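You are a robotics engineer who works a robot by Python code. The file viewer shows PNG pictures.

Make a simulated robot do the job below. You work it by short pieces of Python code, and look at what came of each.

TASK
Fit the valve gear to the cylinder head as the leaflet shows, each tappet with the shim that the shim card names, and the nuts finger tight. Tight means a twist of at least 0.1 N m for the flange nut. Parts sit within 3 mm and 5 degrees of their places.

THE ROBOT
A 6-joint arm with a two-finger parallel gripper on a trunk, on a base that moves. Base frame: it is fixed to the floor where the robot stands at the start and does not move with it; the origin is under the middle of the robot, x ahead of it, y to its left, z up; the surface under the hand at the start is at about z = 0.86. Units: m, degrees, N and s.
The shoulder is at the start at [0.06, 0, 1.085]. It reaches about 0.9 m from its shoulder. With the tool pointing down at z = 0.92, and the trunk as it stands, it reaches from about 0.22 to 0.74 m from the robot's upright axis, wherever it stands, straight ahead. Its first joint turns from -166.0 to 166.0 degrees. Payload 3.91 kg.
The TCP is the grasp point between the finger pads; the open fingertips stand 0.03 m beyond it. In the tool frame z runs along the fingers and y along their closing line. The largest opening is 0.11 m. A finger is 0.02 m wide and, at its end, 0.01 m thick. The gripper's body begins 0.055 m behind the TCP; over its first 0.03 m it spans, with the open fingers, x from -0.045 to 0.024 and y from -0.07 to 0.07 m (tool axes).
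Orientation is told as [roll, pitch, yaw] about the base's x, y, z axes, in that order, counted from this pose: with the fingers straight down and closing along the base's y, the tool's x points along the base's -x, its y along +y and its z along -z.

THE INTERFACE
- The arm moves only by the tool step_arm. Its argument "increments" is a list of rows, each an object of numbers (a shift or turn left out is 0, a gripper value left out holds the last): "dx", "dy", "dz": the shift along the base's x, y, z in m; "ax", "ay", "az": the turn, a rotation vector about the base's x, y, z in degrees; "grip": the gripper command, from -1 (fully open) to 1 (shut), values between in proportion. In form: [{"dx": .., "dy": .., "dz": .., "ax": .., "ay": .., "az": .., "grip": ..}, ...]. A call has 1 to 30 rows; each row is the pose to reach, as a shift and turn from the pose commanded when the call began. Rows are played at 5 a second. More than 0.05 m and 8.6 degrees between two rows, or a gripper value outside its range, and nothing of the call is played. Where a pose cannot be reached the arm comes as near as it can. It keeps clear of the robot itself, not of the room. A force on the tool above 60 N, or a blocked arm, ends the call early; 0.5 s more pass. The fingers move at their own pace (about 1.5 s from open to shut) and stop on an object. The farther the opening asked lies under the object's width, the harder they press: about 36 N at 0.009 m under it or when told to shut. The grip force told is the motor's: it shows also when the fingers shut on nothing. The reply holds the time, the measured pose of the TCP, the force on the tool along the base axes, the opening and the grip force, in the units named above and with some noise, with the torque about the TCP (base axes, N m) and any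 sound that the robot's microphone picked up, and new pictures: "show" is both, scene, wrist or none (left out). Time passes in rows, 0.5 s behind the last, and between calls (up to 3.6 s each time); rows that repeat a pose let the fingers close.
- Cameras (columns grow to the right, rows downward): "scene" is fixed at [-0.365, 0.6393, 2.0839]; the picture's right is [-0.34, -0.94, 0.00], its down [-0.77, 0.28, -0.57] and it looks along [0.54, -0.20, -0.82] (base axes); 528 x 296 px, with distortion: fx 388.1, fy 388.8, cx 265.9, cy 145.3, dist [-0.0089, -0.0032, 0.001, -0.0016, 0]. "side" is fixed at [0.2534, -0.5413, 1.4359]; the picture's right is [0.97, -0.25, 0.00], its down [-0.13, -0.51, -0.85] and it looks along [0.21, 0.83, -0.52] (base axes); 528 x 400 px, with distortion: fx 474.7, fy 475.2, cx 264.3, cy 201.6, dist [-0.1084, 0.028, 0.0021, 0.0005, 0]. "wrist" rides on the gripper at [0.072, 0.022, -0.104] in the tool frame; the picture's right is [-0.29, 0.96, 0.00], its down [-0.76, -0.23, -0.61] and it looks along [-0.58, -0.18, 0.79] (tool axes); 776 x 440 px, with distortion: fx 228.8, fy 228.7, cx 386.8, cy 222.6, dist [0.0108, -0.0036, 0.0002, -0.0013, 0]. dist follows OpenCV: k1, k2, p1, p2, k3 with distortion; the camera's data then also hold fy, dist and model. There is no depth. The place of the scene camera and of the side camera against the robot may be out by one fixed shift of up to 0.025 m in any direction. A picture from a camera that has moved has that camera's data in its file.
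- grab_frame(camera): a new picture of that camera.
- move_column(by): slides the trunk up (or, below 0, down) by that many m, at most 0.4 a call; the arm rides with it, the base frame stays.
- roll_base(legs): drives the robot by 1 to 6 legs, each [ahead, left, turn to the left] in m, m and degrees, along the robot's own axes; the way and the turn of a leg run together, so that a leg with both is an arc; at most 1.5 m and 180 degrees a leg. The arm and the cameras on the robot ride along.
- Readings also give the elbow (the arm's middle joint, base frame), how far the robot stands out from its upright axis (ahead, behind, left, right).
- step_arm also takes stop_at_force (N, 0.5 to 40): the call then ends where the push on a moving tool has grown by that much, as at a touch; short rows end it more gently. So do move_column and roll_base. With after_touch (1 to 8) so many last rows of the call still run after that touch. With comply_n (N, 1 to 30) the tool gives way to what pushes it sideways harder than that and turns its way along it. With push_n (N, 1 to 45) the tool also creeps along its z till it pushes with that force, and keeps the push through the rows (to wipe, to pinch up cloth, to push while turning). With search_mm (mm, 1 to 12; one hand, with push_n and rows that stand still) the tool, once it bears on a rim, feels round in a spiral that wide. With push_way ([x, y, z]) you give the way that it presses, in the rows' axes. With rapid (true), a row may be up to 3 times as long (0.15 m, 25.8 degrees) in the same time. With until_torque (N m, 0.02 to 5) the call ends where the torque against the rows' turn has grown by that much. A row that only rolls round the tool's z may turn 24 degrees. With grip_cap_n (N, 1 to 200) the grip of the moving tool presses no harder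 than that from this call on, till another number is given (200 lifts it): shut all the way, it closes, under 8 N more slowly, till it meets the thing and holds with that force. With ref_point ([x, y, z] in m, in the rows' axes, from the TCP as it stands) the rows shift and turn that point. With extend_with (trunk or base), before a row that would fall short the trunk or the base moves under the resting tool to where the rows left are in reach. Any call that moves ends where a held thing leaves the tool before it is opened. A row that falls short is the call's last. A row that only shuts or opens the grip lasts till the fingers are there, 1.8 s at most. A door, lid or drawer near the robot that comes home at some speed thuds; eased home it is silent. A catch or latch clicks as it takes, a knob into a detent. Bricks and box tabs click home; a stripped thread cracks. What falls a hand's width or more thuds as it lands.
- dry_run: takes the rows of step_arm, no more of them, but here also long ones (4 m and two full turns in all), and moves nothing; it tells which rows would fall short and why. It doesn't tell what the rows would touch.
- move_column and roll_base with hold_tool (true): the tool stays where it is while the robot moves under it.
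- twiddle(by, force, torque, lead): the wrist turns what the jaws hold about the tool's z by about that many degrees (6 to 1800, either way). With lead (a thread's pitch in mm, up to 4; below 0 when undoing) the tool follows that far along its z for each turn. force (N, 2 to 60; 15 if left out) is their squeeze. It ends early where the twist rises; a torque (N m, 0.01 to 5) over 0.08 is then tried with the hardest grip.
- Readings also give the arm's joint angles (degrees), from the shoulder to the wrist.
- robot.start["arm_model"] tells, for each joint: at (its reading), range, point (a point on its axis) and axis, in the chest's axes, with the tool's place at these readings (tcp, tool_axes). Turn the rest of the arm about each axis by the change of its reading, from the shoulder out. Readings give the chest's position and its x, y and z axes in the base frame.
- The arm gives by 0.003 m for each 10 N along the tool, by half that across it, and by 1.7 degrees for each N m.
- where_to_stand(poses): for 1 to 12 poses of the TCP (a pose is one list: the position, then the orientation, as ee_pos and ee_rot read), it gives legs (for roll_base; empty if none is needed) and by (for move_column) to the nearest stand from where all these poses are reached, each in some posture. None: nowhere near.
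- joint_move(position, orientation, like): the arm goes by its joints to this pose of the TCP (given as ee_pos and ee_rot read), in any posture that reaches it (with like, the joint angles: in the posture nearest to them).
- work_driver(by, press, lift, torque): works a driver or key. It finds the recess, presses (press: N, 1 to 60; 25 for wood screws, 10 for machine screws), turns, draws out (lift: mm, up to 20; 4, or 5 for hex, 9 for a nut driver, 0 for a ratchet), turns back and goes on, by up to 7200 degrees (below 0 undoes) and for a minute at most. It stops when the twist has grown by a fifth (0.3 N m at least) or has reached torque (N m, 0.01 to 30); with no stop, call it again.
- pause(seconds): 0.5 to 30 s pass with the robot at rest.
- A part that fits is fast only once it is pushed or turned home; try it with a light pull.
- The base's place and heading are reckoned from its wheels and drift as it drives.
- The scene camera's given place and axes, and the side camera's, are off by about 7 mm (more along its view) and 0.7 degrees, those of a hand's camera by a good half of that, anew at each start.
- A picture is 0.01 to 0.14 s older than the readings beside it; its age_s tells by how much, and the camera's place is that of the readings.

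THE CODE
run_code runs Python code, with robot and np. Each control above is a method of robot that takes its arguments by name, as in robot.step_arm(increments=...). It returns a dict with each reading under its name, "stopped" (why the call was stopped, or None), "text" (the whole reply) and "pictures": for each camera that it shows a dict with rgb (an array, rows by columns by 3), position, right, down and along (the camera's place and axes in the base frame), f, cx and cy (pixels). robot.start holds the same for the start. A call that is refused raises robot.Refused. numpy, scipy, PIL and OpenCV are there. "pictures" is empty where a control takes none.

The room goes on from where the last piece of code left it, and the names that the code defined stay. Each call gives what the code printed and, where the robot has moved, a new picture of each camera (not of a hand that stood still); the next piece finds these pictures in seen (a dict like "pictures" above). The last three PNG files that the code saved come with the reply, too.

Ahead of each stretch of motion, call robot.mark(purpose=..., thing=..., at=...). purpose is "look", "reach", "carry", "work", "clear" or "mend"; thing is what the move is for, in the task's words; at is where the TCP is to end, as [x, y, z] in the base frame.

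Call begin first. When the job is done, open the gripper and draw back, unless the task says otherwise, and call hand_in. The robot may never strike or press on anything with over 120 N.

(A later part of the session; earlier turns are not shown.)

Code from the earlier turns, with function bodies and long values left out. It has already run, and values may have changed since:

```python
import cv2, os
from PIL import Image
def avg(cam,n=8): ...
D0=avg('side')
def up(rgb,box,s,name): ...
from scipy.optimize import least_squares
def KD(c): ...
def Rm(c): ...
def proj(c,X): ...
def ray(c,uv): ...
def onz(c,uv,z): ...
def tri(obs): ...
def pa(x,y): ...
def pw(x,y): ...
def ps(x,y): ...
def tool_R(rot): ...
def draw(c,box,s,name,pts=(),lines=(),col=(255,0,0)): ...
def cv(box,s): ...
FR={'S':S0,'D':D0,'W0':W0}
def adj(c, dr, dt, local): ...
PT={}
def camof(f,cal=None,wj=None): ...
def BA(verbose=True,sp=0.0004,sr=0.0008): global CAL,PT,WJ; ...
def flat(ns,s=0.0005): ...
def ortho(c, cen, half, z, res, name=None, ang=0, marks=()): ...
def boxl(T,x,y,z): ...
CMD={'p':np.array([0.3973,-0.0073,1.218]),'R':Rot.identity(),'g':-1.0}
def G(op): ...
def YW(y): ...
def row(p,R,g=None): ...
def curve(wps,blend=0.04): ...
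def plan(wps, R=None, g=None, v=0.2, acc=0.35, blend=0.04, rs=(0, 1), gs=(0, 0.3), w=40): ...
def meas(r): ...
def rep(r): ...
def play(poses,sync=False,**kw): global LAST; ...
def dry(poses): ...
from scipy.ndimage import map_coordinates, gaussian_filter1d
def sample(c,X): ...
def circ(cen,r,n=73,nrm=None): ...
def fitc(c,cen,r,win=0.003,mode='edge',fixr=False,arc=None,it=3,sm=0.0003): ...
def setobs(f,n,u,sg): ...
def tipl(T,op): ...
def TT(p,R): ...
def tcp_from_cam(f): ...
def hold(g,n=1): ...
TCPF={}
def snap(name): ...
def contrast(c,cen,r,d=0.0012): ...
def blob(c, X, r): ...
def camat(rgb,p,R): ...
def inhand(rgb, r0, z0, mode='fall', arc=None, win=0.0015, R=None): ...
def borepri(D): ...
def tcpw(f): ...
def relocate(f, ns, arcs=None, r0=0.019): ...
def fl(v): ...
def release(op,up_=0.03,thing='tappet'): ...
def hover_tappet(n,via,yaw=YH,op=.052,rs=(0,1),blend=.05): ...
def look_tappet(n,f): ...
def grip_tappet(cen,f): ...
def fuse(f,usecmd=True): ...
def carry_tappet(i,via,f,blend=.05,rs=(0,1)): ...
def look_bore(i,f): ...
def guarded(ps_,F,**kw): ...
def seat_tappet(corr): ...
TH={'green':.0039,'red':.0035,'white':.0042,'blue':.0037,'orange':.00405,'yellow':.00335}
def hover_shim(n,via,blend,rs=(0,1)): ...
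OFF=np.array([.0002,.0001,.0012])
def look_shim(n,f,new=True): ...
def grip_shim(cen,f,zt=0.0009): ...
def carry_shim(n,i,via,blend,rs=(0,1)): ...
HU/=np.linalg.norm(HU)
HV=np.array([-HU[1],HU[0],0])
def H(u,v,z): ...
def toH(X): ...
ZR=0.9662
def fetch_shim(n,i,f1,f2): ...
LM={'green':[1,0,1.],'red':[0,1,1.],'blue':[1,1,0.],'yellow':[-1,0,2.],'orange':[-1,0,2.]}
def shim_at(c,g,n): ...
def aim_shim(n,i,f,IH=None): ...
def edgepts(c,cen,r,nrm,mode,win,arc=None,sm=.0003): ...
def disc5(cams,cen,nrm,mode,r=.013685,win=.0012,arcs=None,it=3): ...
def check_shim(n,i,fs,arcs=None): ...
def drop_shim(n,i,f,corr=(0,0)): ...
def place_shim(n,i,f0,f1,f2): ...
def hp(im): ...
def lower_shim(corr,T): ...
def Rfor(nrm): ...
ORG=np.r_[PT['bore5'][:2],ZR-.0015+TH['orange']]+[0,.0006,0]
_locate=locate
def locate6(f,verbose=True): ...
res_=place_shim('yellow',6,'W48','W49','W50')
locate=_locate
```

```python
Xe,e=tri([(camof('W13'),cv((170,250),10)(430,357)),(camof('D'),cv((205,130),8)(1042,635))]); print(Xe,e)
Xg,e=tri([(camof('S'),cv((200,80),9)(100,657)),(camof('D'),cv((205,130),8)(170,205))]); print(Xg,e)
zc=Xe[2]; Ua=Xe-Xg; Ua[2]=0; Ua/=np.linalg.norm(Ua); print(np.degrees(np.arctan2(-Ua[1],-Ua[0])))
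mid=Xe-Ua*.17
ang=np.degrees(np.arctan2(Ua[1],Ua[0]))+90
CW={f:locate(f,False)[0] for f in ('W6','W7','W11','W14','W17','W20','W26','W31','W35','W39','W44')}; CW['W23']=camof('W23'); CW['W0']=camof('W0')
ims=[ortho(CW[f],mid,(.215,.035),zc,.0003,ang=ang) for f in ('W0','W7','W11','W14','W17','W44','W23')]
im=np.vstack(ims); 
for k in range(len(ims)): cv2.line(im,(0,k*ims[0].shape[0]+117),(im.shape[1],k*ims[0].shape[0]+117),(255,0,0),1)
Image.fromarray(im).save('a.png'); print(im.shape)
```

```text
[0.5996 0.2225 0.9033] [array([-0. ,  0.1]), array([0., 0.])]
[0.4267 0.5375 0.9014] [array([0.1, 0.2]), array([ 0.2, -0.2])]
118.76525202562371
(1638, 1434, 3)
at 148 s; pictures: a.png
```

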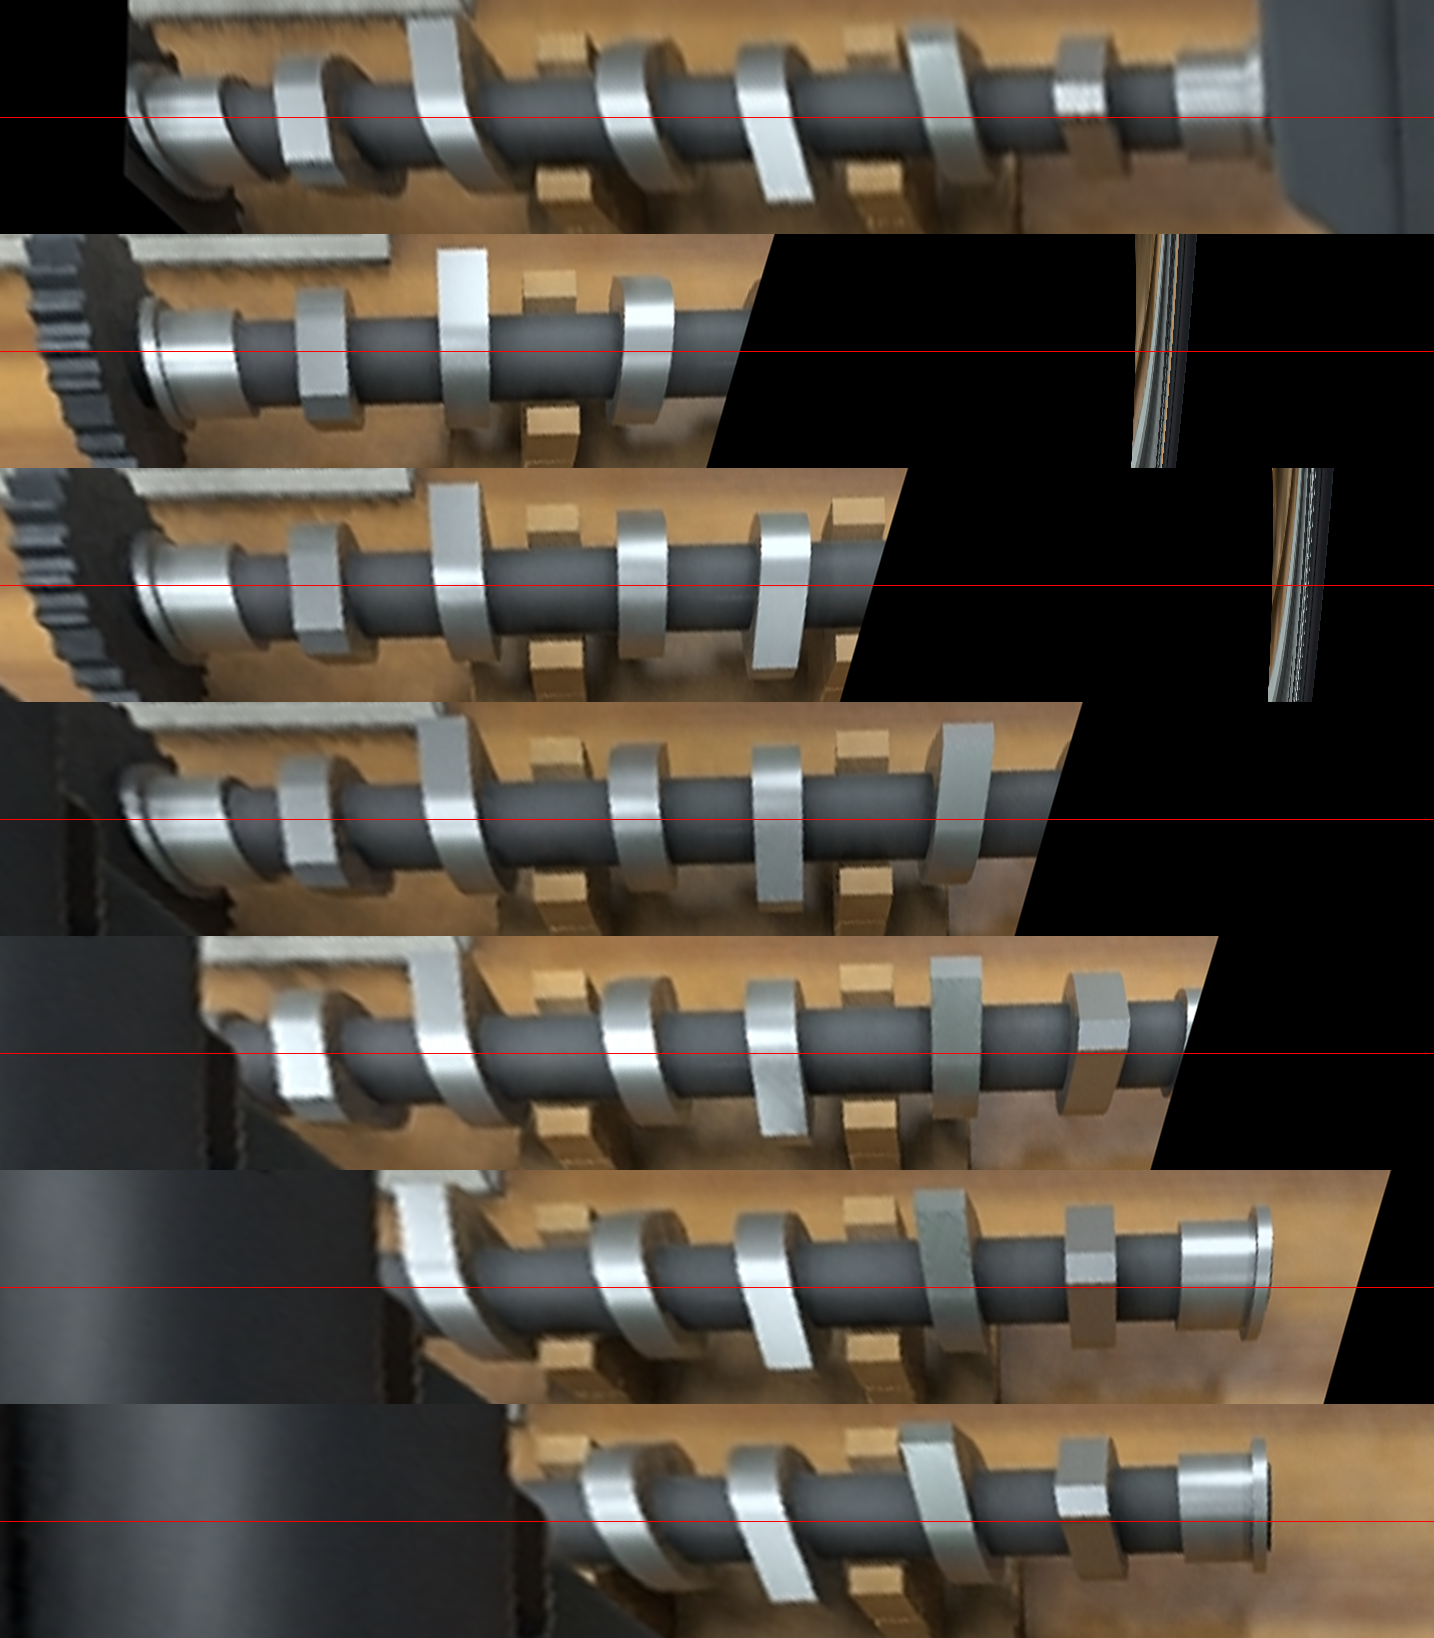

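```python
Va=np.array([-Ua[1],Ua[0],0]); cc=mid+Ua*(710-717)*.0003+Va*(-.0005); print(cc,toH(cc))
YC=120.15
robot.mark(purpose='reach',thing='camshaft',at=fl([cc[0],cc[1],.92]))
p=CMD['p']; hv=np.r_[(cc-HU*.004)[:2],.995]
r=play(plan([np.r_[p[:2],1.08],np.r_[hv[:2],1.08],hv-OFF],YW(YC),G(.052),v=.22,blend=[.03,.06],gs=(.25,.6)))
c=snap('W51')
up(c['rgb'],(250,0,560,280),4,'a.png')
im=ortho(c,cc,(.14,.045),zc,.0002,ang=YC-90); cv2.line(im,(0,225),(1400,225),(255,0,0),1); cv2.line(im,(700,0),(700,450),(255,0,0),1); Image.fromarray(im).save('b.png'); print(c['position'],toH(c['position']))
```

```text
[0.5164 0.3731 0.9033] [0.0298 0.1548 0.9033]
t 150.9 pos [0.5139 0.3771 0.993 ] err mm [-0.3  0.6 -0.8] rot [0.0, 0.2, 119.9] F [0.3, 0.4, -0.1] M [-0.05, 0.0, 0.03] op 0.0513 gf 0.1 stopped None
  > joints allow a turn about the tool's z of: [250.0, -90.0]
[0.5337 0.3031 1.0978] [0.099  0.1346 1.0978]
at 151 s; pictures: scene, wrist, side, a.png, b.png
```

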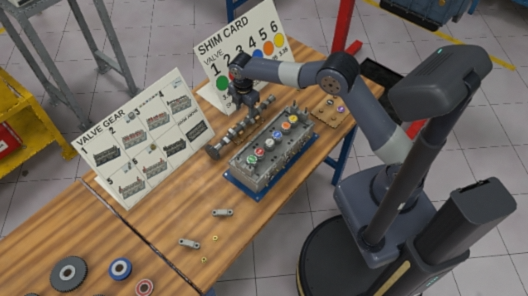

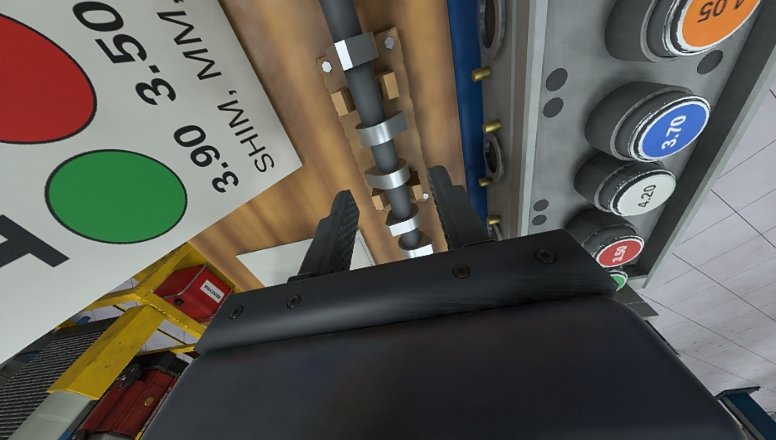

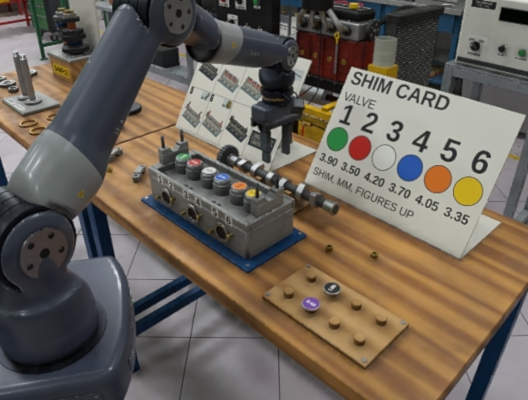

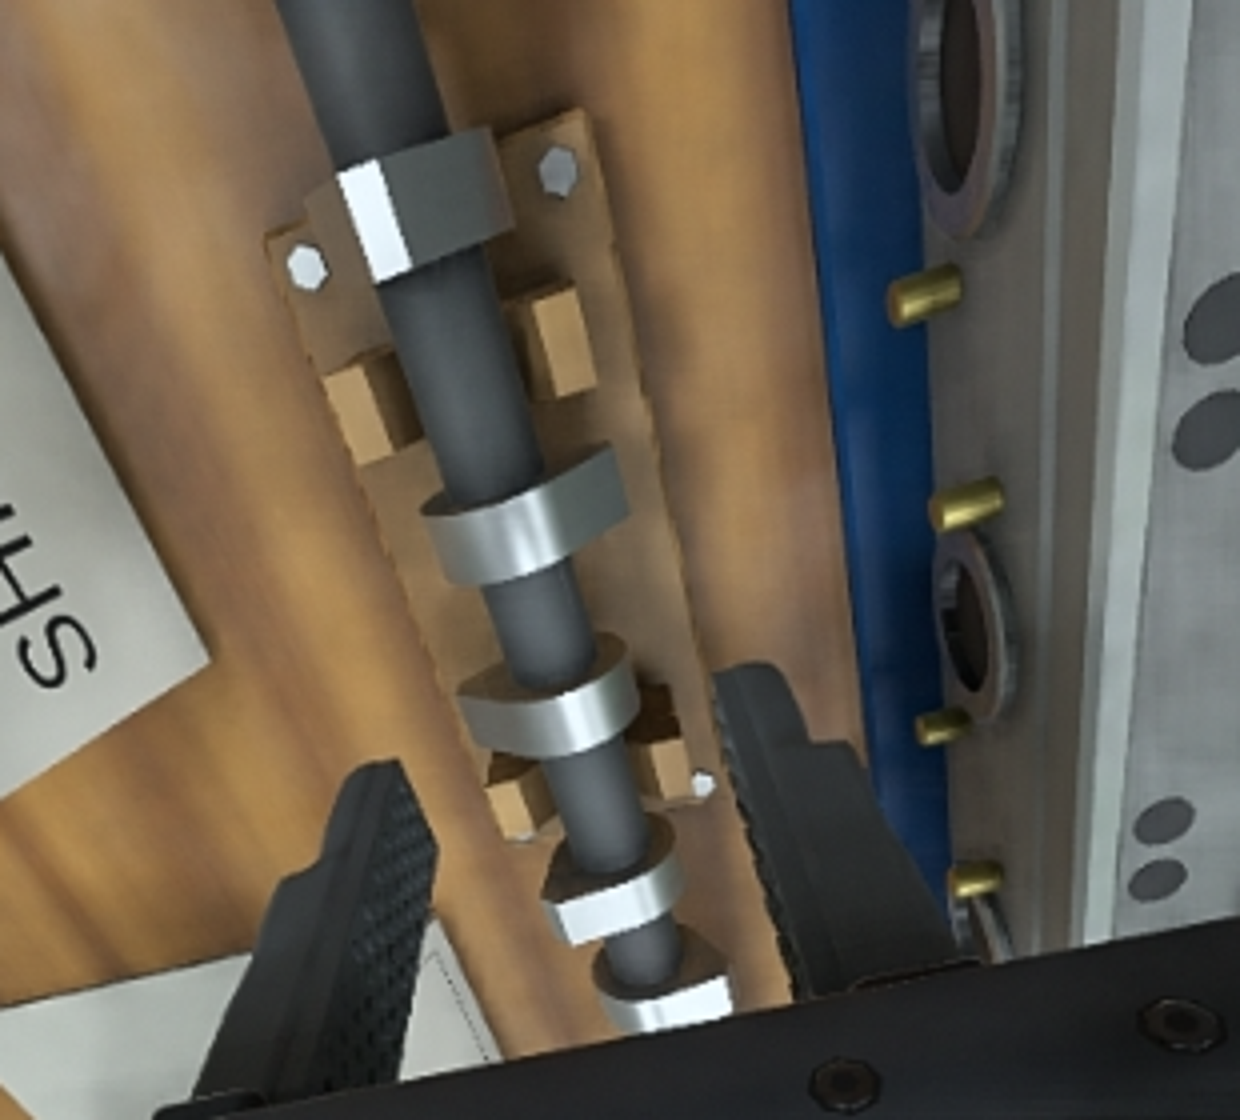

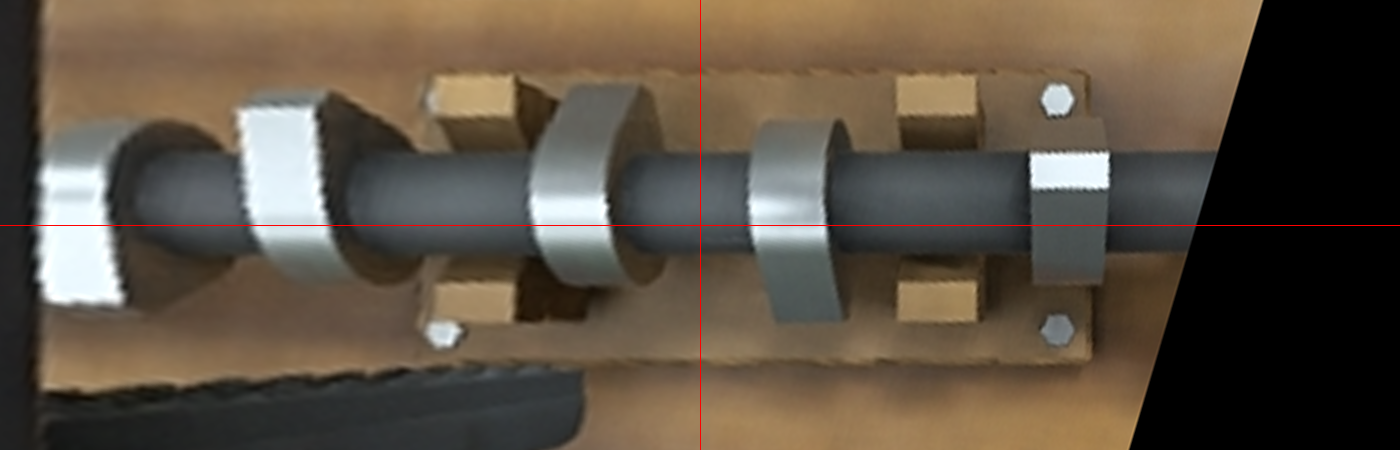

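```python
CW['W51']=camof('W51')
# silhouette points of the dark shaft at gaps between lobes
def sil(c,u,v0,z0,r=.0105):
    P0=H(u,v0,z0); d=P0-c['position']; n=np.cross(HU,d); n/=np.linalg.norm(n); out=[]
    for sg in(-1,1):
        rr=np.arange(r-.004,r+.004,.00005); I=np.mean([sample(c,P0+HU*du+sg*n*rr[:,None]) for du in(-.002,0,.002)],0)
        g=gaussian_filter1d(I[:,0]-I[:,2]+.3*I.mean(1),6,order=1); g[:10]=0; g[-10:]=0; j=g.argmax()
        uv=proj(c,P0+sg*n*rr[j])
        if 3<uv[0]<770 and 3<uv[1]<235 and g[j]>.5: out.append((c['position'],ray(c,uv),u))
    return out
uc=toH(cc)[0]; v0,z0,sl,sz=.160,.896,0,0
for it in range(3):
    S_=[]
    for f,us in (('W51',(-.094,0,.036,.058,.094)),('W7',(-.132,-.094,-.06,-.034)),('W11',(-.094,-.06,-.034,0)),('W14',(-.06,-.034,0,.036,.058)),('W17',(0,.036,.058,.094)),('W44',(0,.058,.094,.132)),('W23',(.058,.094,.132))):
        for u in us: S_+=sil(CW[f],uc+u,v0+sl*u,z0+sz*u)
    def res(x):
        a=H(uc,x[0],x[1]); dv=HU+HV*x[2]+np.array([0,0,x[3]]); o=[]
        for p_,d,u in S_:
            n=np.cross(dv,d); n/=np.linalg.norm(n); o.append(abs((a-p_)@n)-x[4])
        return np.array(o)
    s=least_squares(res,[v0,z0,sl,sz,.0105],loss='cauchy',f_scale=.0002,x_scale=.001); v0,z0,sl,sz,rs_=s.x; print(len(S_),s.x,np.median(np.abs(s.fun)))
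CA=H(uc,v0,z0); CU=HU+HV*sl; CU/=np.linalg.norm(CU); print(CA,np.degrees(np.arctan2(-CU[1],-CU[0])))
def ring(u,r): return circ(CA+CU*u,r,nrm=CU)
L=[ring(u+s_*.007,.0168) for u in(-.1147,-.0737,-.0205,.0205,.0737,.1147) for s_ in(-1,1)]+[ring(s_*u,r) for s_ in(-1,1) for u,r in((.1415,.013),(.1635,.016),(.1675,.016))]
draw(CW['W51'],(310,10,450,270),5,'a.png',[],L)
draw(CW['W44'],(100,30,330,290),5,'b.png',[],L)
draw(CW['W7'],(90,20,310,250),5,'c.png',[],L)
```

```text
53 [ 0.1599  0.8966  0.0037 -0.0022  0.0104] 9.718797492861211e-05
53 [ 0.1599  0.8965  0.004  -0.0026  0.0104] 0.00011594964281892717
53 [ 0.1599  0.8965  0.0036 -0.0022  0.0104] 0.0001218361182532806
[0.5208 0.3757 0.8965] 120.33788717691874
at 151 s; pictures: a.png, b.png, c.png
```

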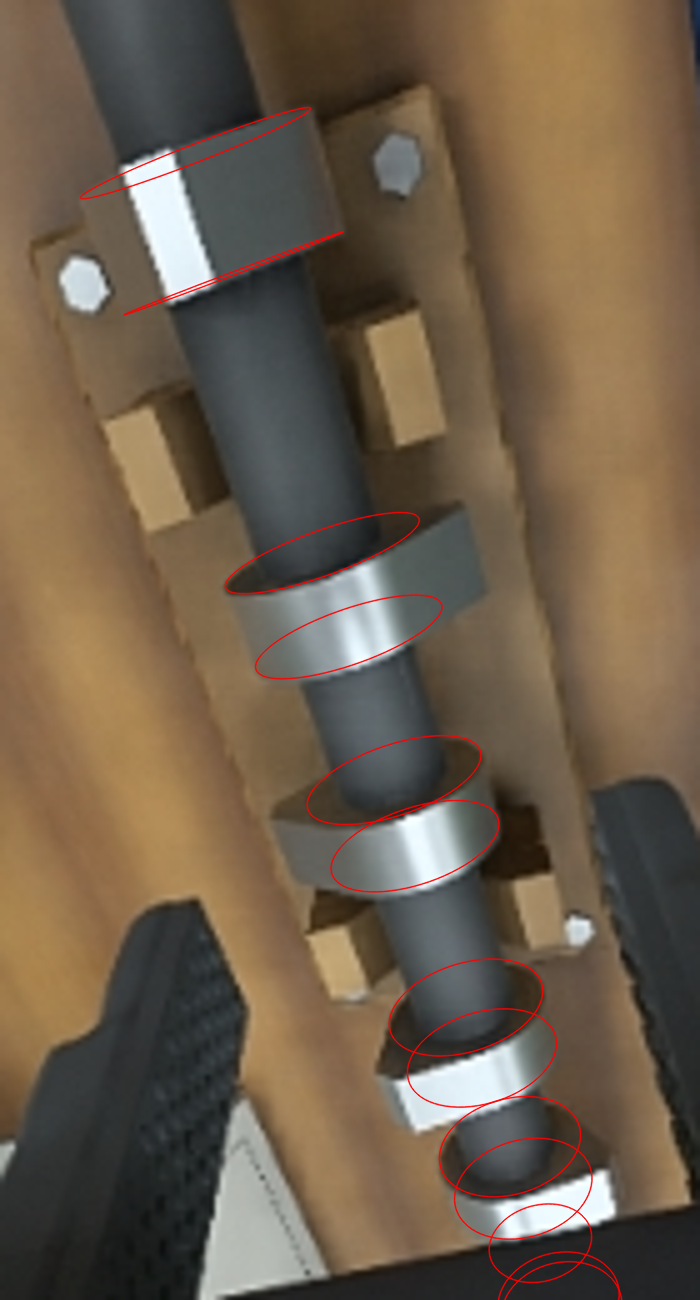

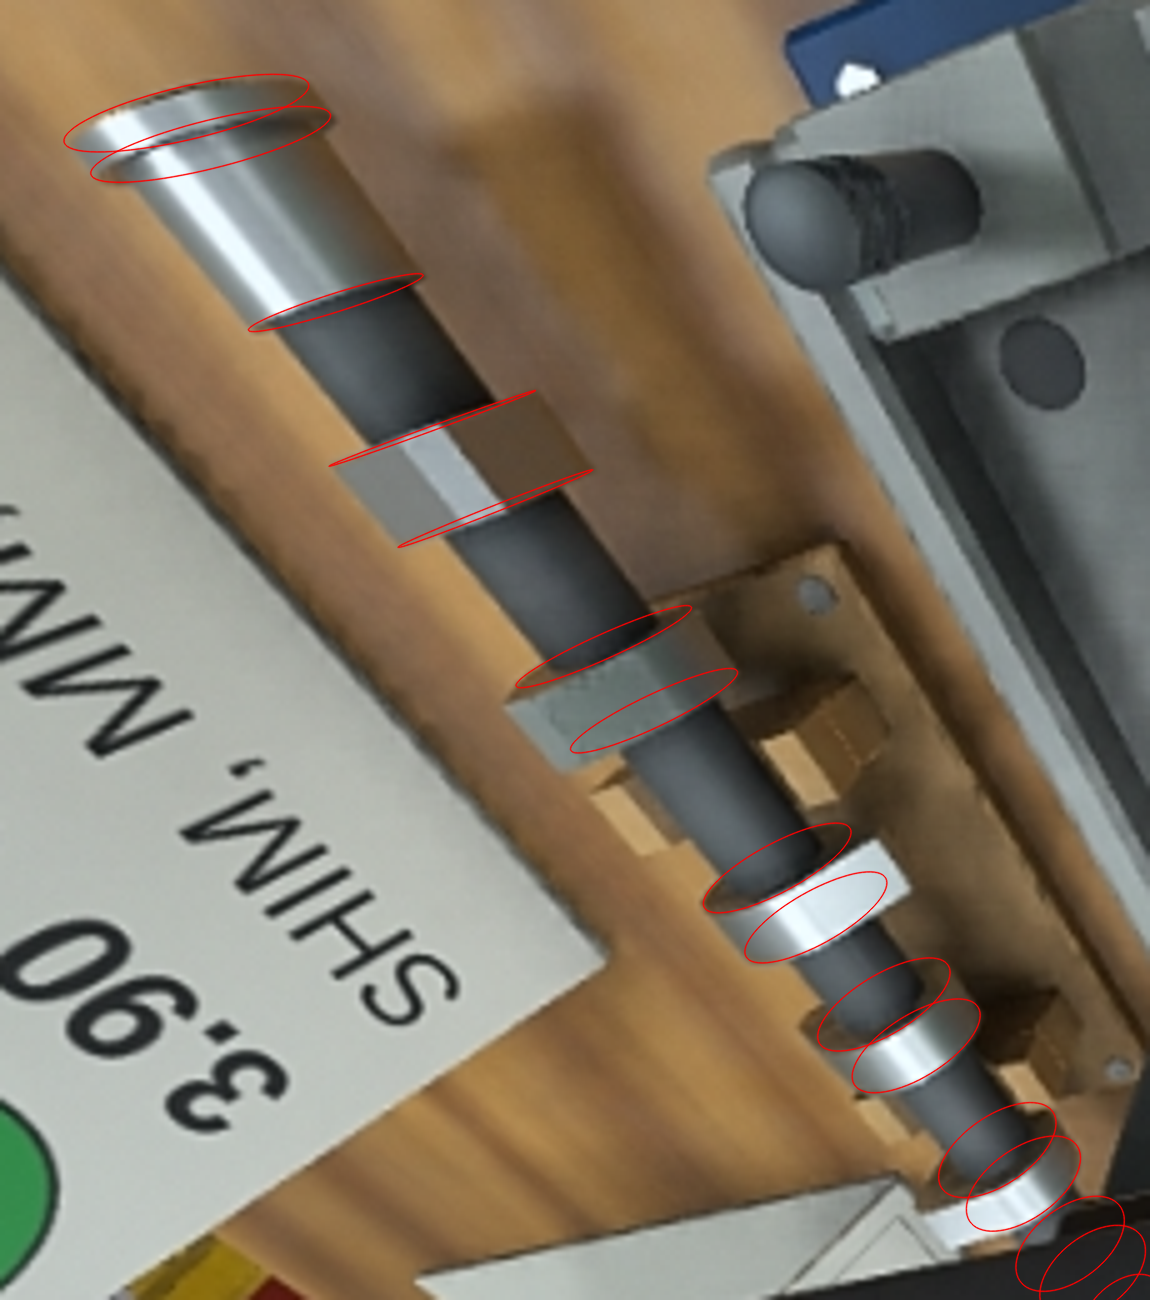

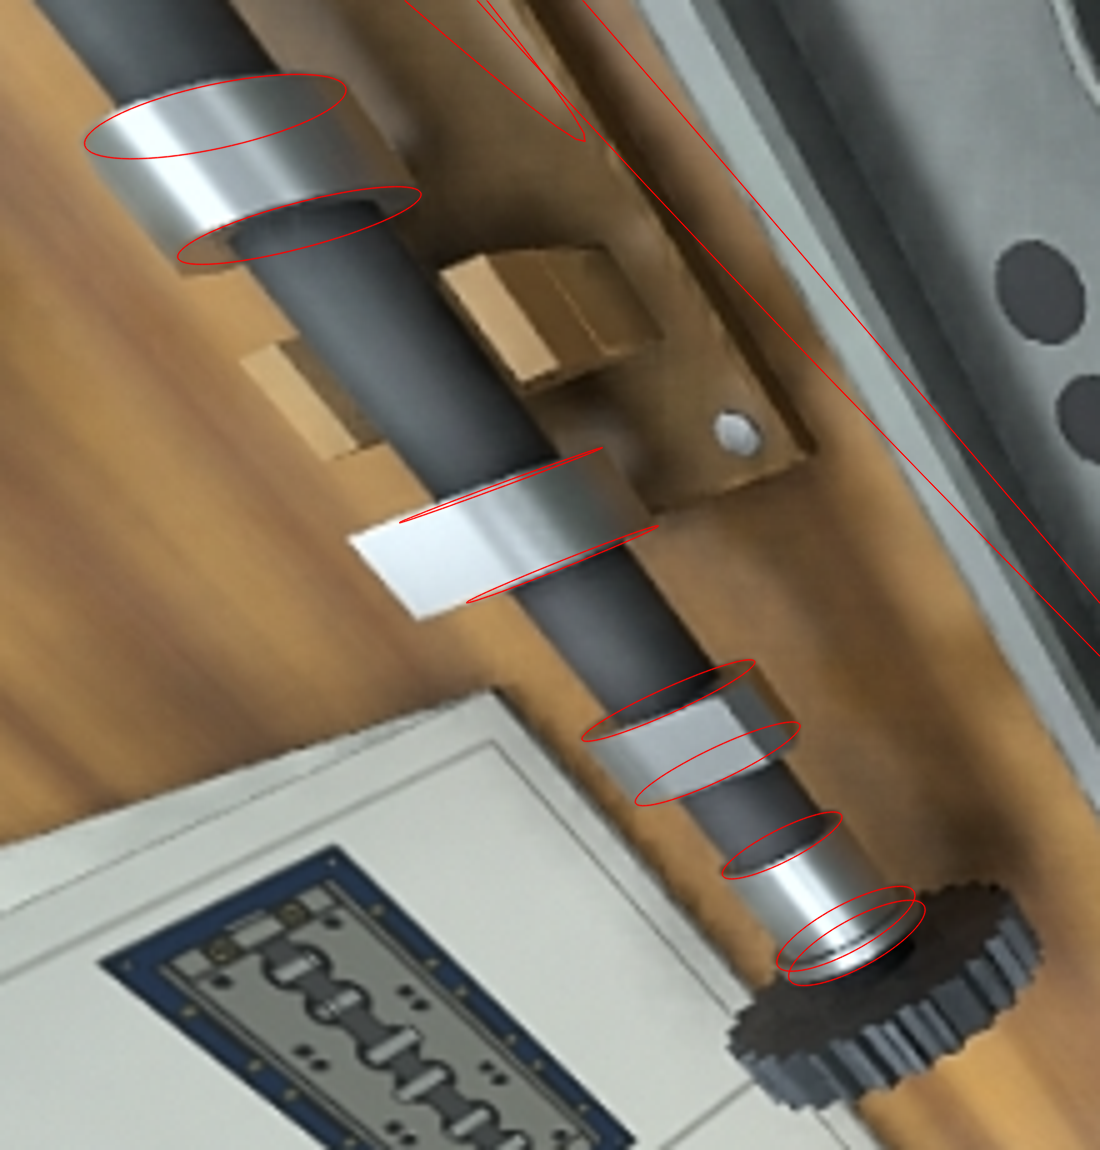

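```python
q20=cv((200,0),4); q23=cv((250,0),4)
c20=CW['W20']; c23=CW['W23']
for name,a,b in (('near inner sad',q20(703,245),q23(597,586)),('near outer sad',q20(651,48),q23(569,452)),('far inner sad',q20(492,322),q23(418,635)),('far outer sad',q20(418,147),q23(372,514)),('floor outer far',q20(511,130),q23(443,477)),('floor outer near',q20(596,97),q23(513,455)),('floor inner near',q20(645,266),q23(543,570)),('near inner corner',q20(892,175),q23(758,538))):
    X,e=tri([(c20,a),(c23,b)]); print(name,toH(X),e)
print(toH(PT['st6n']),toH(PT['st6f']))
```

```text
near inner sad [ 0.1434 -0.0134  0.9846] [array([-0.4,  0.2]), array([ 0.3, -0.1])]
near outer sad [ 0.1609 -0.014   0.9827] [array([ 0.6, -0.3]), array([-0.5,  0.2])]
far inner sad [0.1435 0.0138 0.983 ] [array([-0.7,  0.3]), array([ 0.6, -0.2])]
far outer sad [0.1609 0.0142 0.9813] [array([-0.,  0.]), array([ 0., -0.])]
floor outer far [0.1603 0.0054 0.9697] [array([ 0.6, -0.3]), array([-0.5,  0.2])]
floor outer near [ 0.1602 -0.0055  0.9696] [array([ 0.5, -0.2]), array([-0.4,  0.1])]
floor inner near [ 0.143  -0.0049  0.9694] [array([ 0.1, -0. ]), array([-0.1,  0. ])]
near inner corner [ 0.1433 -0.0359  0.9844] [array([ 0.5, -0.2]), array([-0.4,  0.1])]
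[ 0.1525 -0.0261  1.0147] [0.1525 0.026  1.0142]
at 151 s; pictures: none, as the robot has not moved
```

```python
YC=120.25
# offset of the true hand from the commanded one, seen at the hover
T51=TCPF['W51'][0]; gpt=CA-CU*.0018+[0,0,.022]
tgt=CMD['p']+(gpt-T51)
ps_=plan([np.r_[tgt[:2],tgt[2]+.04],tgt],YW(YC),v=.1,acc=.25,blend=.02)
r=play(ps_); c=snap('W52')
draw(c,(310,10,470,270),4,'a.png',[],L+tipl(TT(*TCPF['W52']),.021))
r=play(hold(1.0,1))
if .018<r['opening']<.023:
    c=snap('W53'); draw(c,(310,10,470,270),4,'b.png',[],L)
    robot.mark(purpose='carry',thing='camshaft',at=fl(H(-.002,0,1.008)))
    p=CMD['p']; r=play(plan([p+[0,0,.014]],v=.03,acc=.08)+[(p+[0,0,.014],CMD['R'],None)]*2)
    c=snap('W54'); up(c['rgb'],(310,10,470,270),4,'c.png')
```

```text
t 152.5 pos [0.52   0.3765 0.9191] err mm [ 0.2 -0.6  1.5] rot [0.2, 0.1, 120.4] F [0.1, 0.3, -0.6] M [0.01, 0.01, 0.0] op 0.0513 gf 0.1 stopped None
  > joints allow a turn about the tool's z of: [250.0, -90.0]
t 153.2 pos [0.5206 0.3772 0.9175] err mm [ 0.8  0.1 -0.1] rot [0.0, 0.1, 120.4] F [-1.4, -2.3, 0.4] M [0.02, 0.06, -0.01] op 0.0207 gf 36.0 stopped None
  > mean force: [-0.88, -0.55, -0.07]
  > joints allow a turn about the tool's z of: [250.0, -90.0]
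t 154.9 pos [0.5207 0.3771 0.9324] err mm [0.9 0.  0.8] rot [0.0, 0.2, 120.4] F [-0.6, -0.1, -14.2] M [-0.2, -0.14, 0.02] op 0.0206 gf 36.0 stopped None
  > mean force: [-0.21, -0.02, -13.93]
  > joints allow a turn about the tool's z of: [250.0, -90.0]
at 155 s; pictures: scene, wrist, side, a.png, b.png, c.png
```

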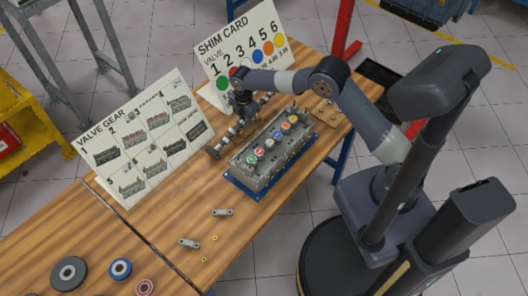

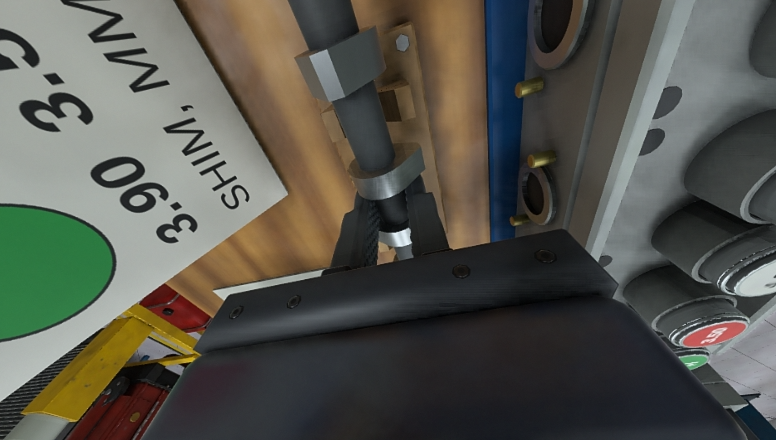

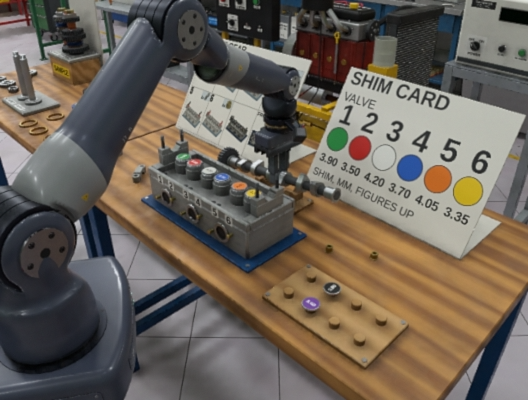

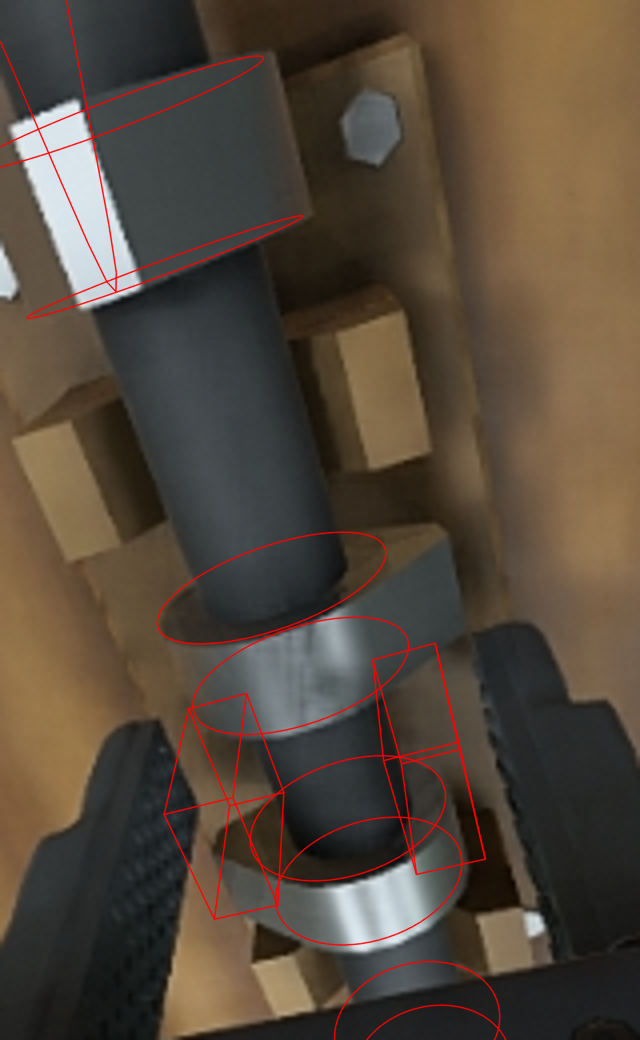

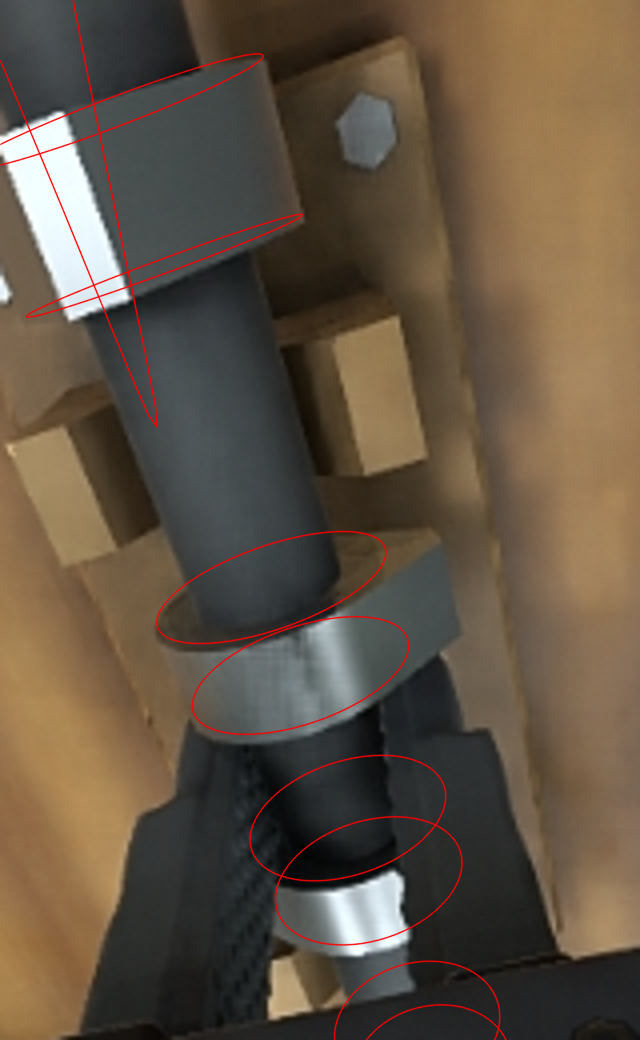

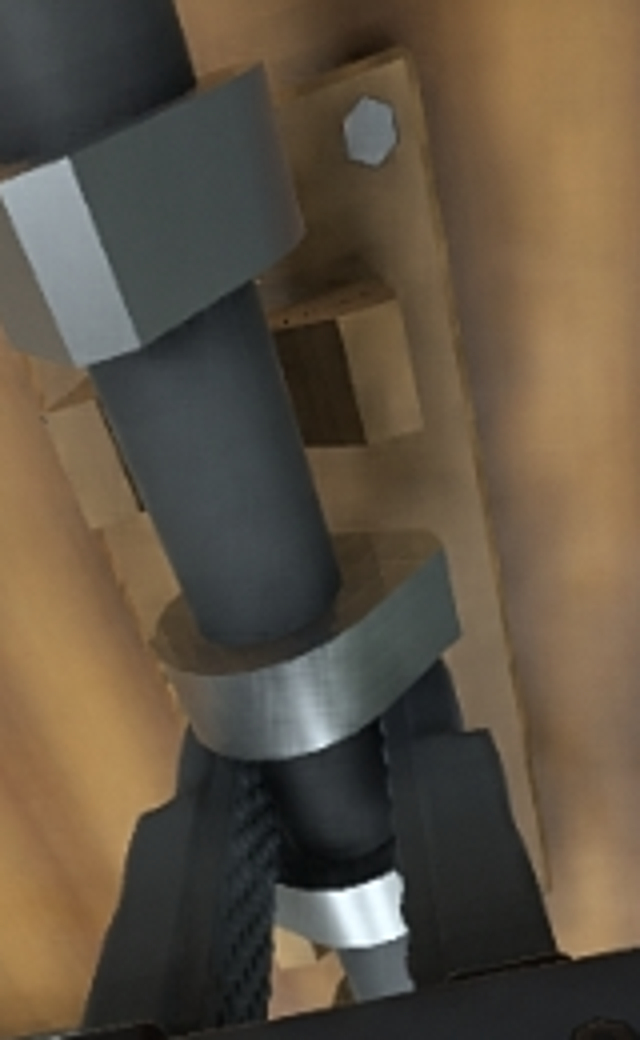

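```python
FR['Dn2']=robot.grab_frame(camera='side')['pictures']['side']; FR['Sn']=robot.grab_frame(camera='scene')['pictures']['scene']
def fit_shaft(c,A0,U0,us,r=.0104):
    A=A0.copy(); U=U0.copy()
    for it in range(4):
        S_=[]
        for u in us:
            P0=A+U*u; d=P0-c['position']; n=np.cross(U,d); n/=np.linalg.norm(n)
            for sg in(-1,1):
                w=.003 if it<2 else .0015; rr=np.arange(r-w,r+w,.00005); I=np.mean([sample(c,P0+U*du+sg*n*rr[:,None]) for du in(-.001,0,.001)],0)
                g=np.linalg.norm(gaussian_filter1d(I,5,axis=0,order=1),axis=1); g[:6]=0; g[-6:]=0; j=g.argmax(); uv=proj(c,P0+sg*n*rr[j])
                if 3<uv[0]<770 and 2<uv[1]<240 and g[j]>.4: S_.append(ray(c,uv))
        def un(x):
            dv=U0+HV*x[2]+np.array([0,0,x[3]]); return A0+HV*x[0]+[0,0,x[1]],dv/np.linalg.norm(dv)
        def res(x):
            a,dv=un(x); n=np.cross(dv,np.array(S_)); n/=np.linalg.norm(n,axis=1)[:,None]; return np.r_[np.abs(n@(a-c['position']))-r,x[1]*.05]
        s=least_squares(res,np.zeros(4),loss='cauchy',f_scale=.0001,x_scale=[.001,.001,.01,.01]); A,U=un(s.x)
    return A,U,np.median(np.abs(s.fun)),len(S_)
US=np.r_[np.arange(.032,.062,.003),np.arange(.085,.094,.002)]
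for f,tl in (('W53',0),('W54',.09)):
    U0=CU+[0,0,tl]; U0/=np.linalg.norm(U0)
    A,U,e,n=fit_shaft(camof(f),np.r_[CA[:2],TCPF[f][0][2]-.022],U0,US); print(f,toH(A),np.degrees(np.arcsin(U[2])),np.degrees(np.arctan2(-U[1],-U[0])),e,n,TCPF[f][0])
def shaftL(A,U): return [circ(A+U*(u+s_*.007),.0168,nrm=U) for u in(-.1147,-.0737,-.0205,.0205,.0737,.1147) for s_ in(1,)]+[circ(A+U*u,r,nrm=U) for u,r in((.1675,.016),(-.173,.033),(-.185,.033))]
draw(camof('Dn2'),(205,130,355,230),8,'a.png',[],shaftL(A,U))
draw(CW['W7'],(200,150,320,260),8,'b.png',[],shaftL(CA,CU))
# V-block horns
q51=cv((310,10),5); q44=cv((100,30),5); q7=cv((90,20),5)
for nm,o in (('near horn +u, inner, +u',[(CW['W51'],q51(365,324)),(CW['W44'],q44(761,741))]),('near horn outer -u',[(CW['W51'],q51(446,433)),(CW['W44'],q44(835,797))]),('far horn outer -u',[(CW['W51'],q51(146,531)),(CW['W44'],q44(640,855))]),('near horn(-47) outer -u',[(CW['W51'],q51(568,940)),(CW['W7'],q7(557,373))]),('near horn(-47) outer +u',[(CW['W51'],q51(552,872)),(CW['W7'],q7(483,254))]),('far horn(-47) outer +u',[(CW['W51'],q51(306,934)),(CW['W7'],q7(240,358))])):
    X,e=tri(o); print(nm,((X-CA)@CU*1e3).round(1),((X-CA)@HV*1e3).round(1),((X-CA)[2]*1e3).round(1),e)
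```

```text
W53 [0.0298 0.1596 0.9012] -1.6686126412578228 120.52985120103027 7.352001429547332e-05 28 [0.52   0.3771 0.9186]
W54 [0.0298 0.1601 0.9122] 6.949191233267054 120.23676751022398 8.65870119055374e-05 27 [0.5201 0.377  0.9327]
near horn +u, inner, +u 55.1 -16.4 1.3 [array([0.2, 0.4]), array([-0.3, -0.2])]
near horn outer -u 39.0 -24.0 2.2 [array([-0.3, -0.7]), array([0.4, 0.4])]
far horn outer -u 38.9 26.1 1.2 [array([-0.1, -0.2]), array([0.1, 0.1])]
near horn(-47) outer -u -55.6 -24.4 2.7 [array([-0. ,  0.1]), array([ 0. , -0.1])]
near horn(-47) outer +u -39.4 -24.9 2.2 [array([ 0.3, -0.6]), array([-0.2,  0.8])]
far horn(-47) outer +u -39.1 25.4 1.7 [array([ 0.3, -0.6]), array([-0.3,  0.8])]
at 155 s; pictures: a.png, b.png
```

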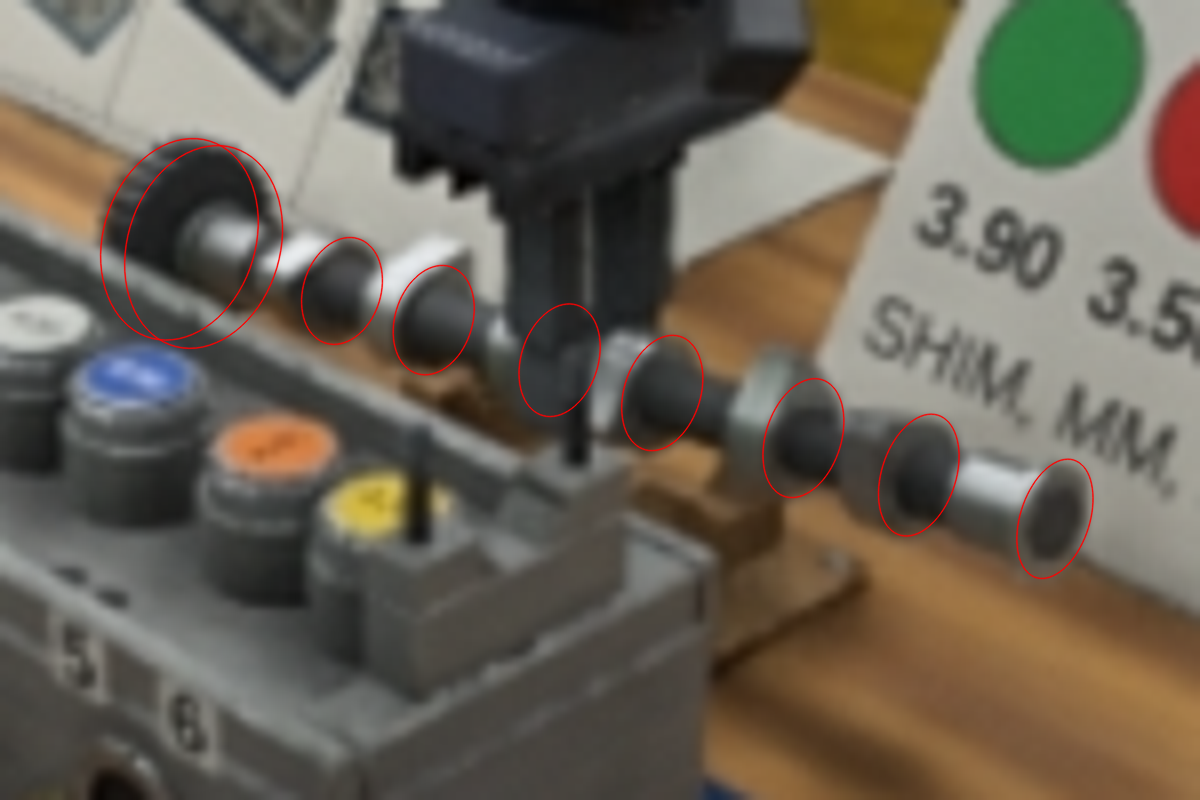

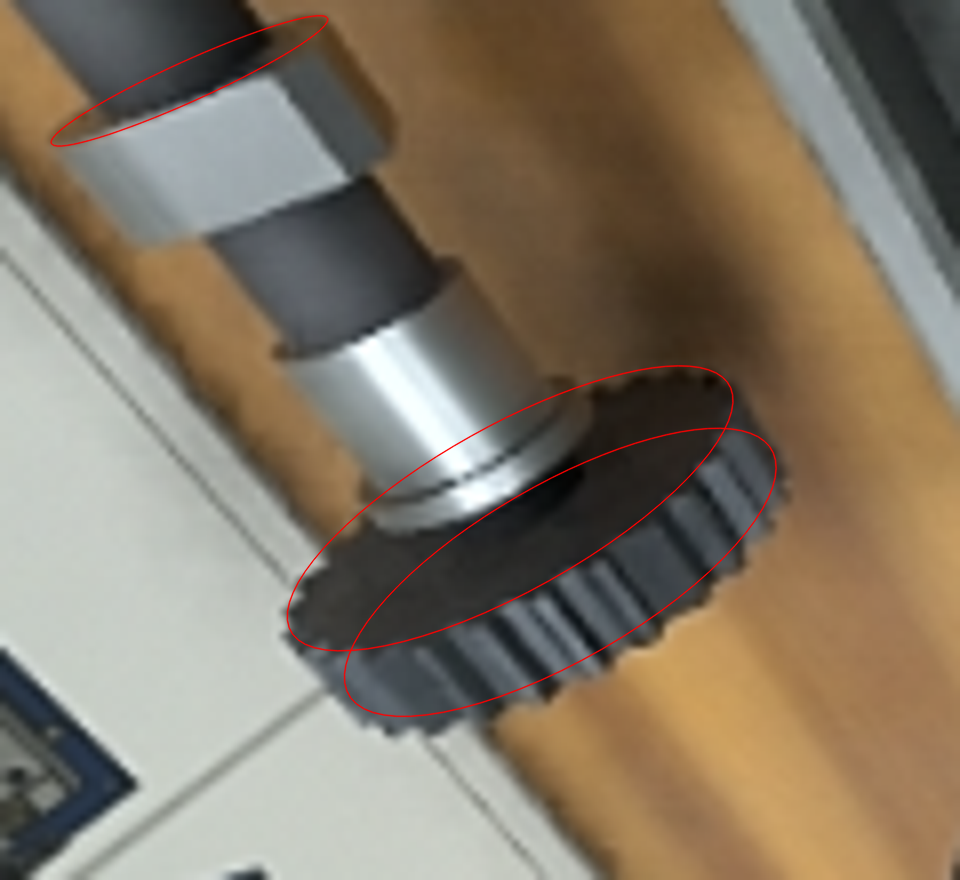

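```python
p=CMD['p'].copy(); robot.mark(purpose='mend',thing='camshaft',at=fl(p+CU*.011-[0,0,.014]))
ps_=plan([p+CU*.0085-[0,0,.004],p+CU*.0108-[0,0,.0145]],v=.02,acc=.08,blend=.003); ps_+=[ps_[-1]]*3
r=play(ps_); print('axial',np.array(r['ft_force'])@CU)
c=snap('W55'); up(c['rgb'],(300,0,470,270),4,'a.png')
A,U,e,n=fit_shaft(c,np.r_[(CA+CU*.0108)[:2],.8965],CU.copy(),US); print(toH(A),np.degrees(np.arcsin(U[2])),e)
FR['Dn2']=robot.grab_frame(camera='side')['pictures']['side']; draw(camof('Dn2'),(205,130,355,230),8,'b.png',[],shaftL(CA+CU*.0108,CU))
```

```text
t 157.0 pos [0.5251 0.3691 0.921 ] err mm [-0.1  1.4  3.9] rot [-0.1, -0.6, 120.3] F [-1.4, 1.8, -5.8] M [0.13, 0.1, 0.02] op 0.0203 gf 36.2 stopped None
  > mean force: [-1.52, 0.89, -6.15]
  > joints allow a turn about the tool's z of: [250.0, -90.0]
axial -2.2606489464418114
[0.0406 0.1594 0.9015] -0.6823732957959572 3.711003744288552e-05
at 157 s; pictures: scene, wrist, side, a.png, b.png
```

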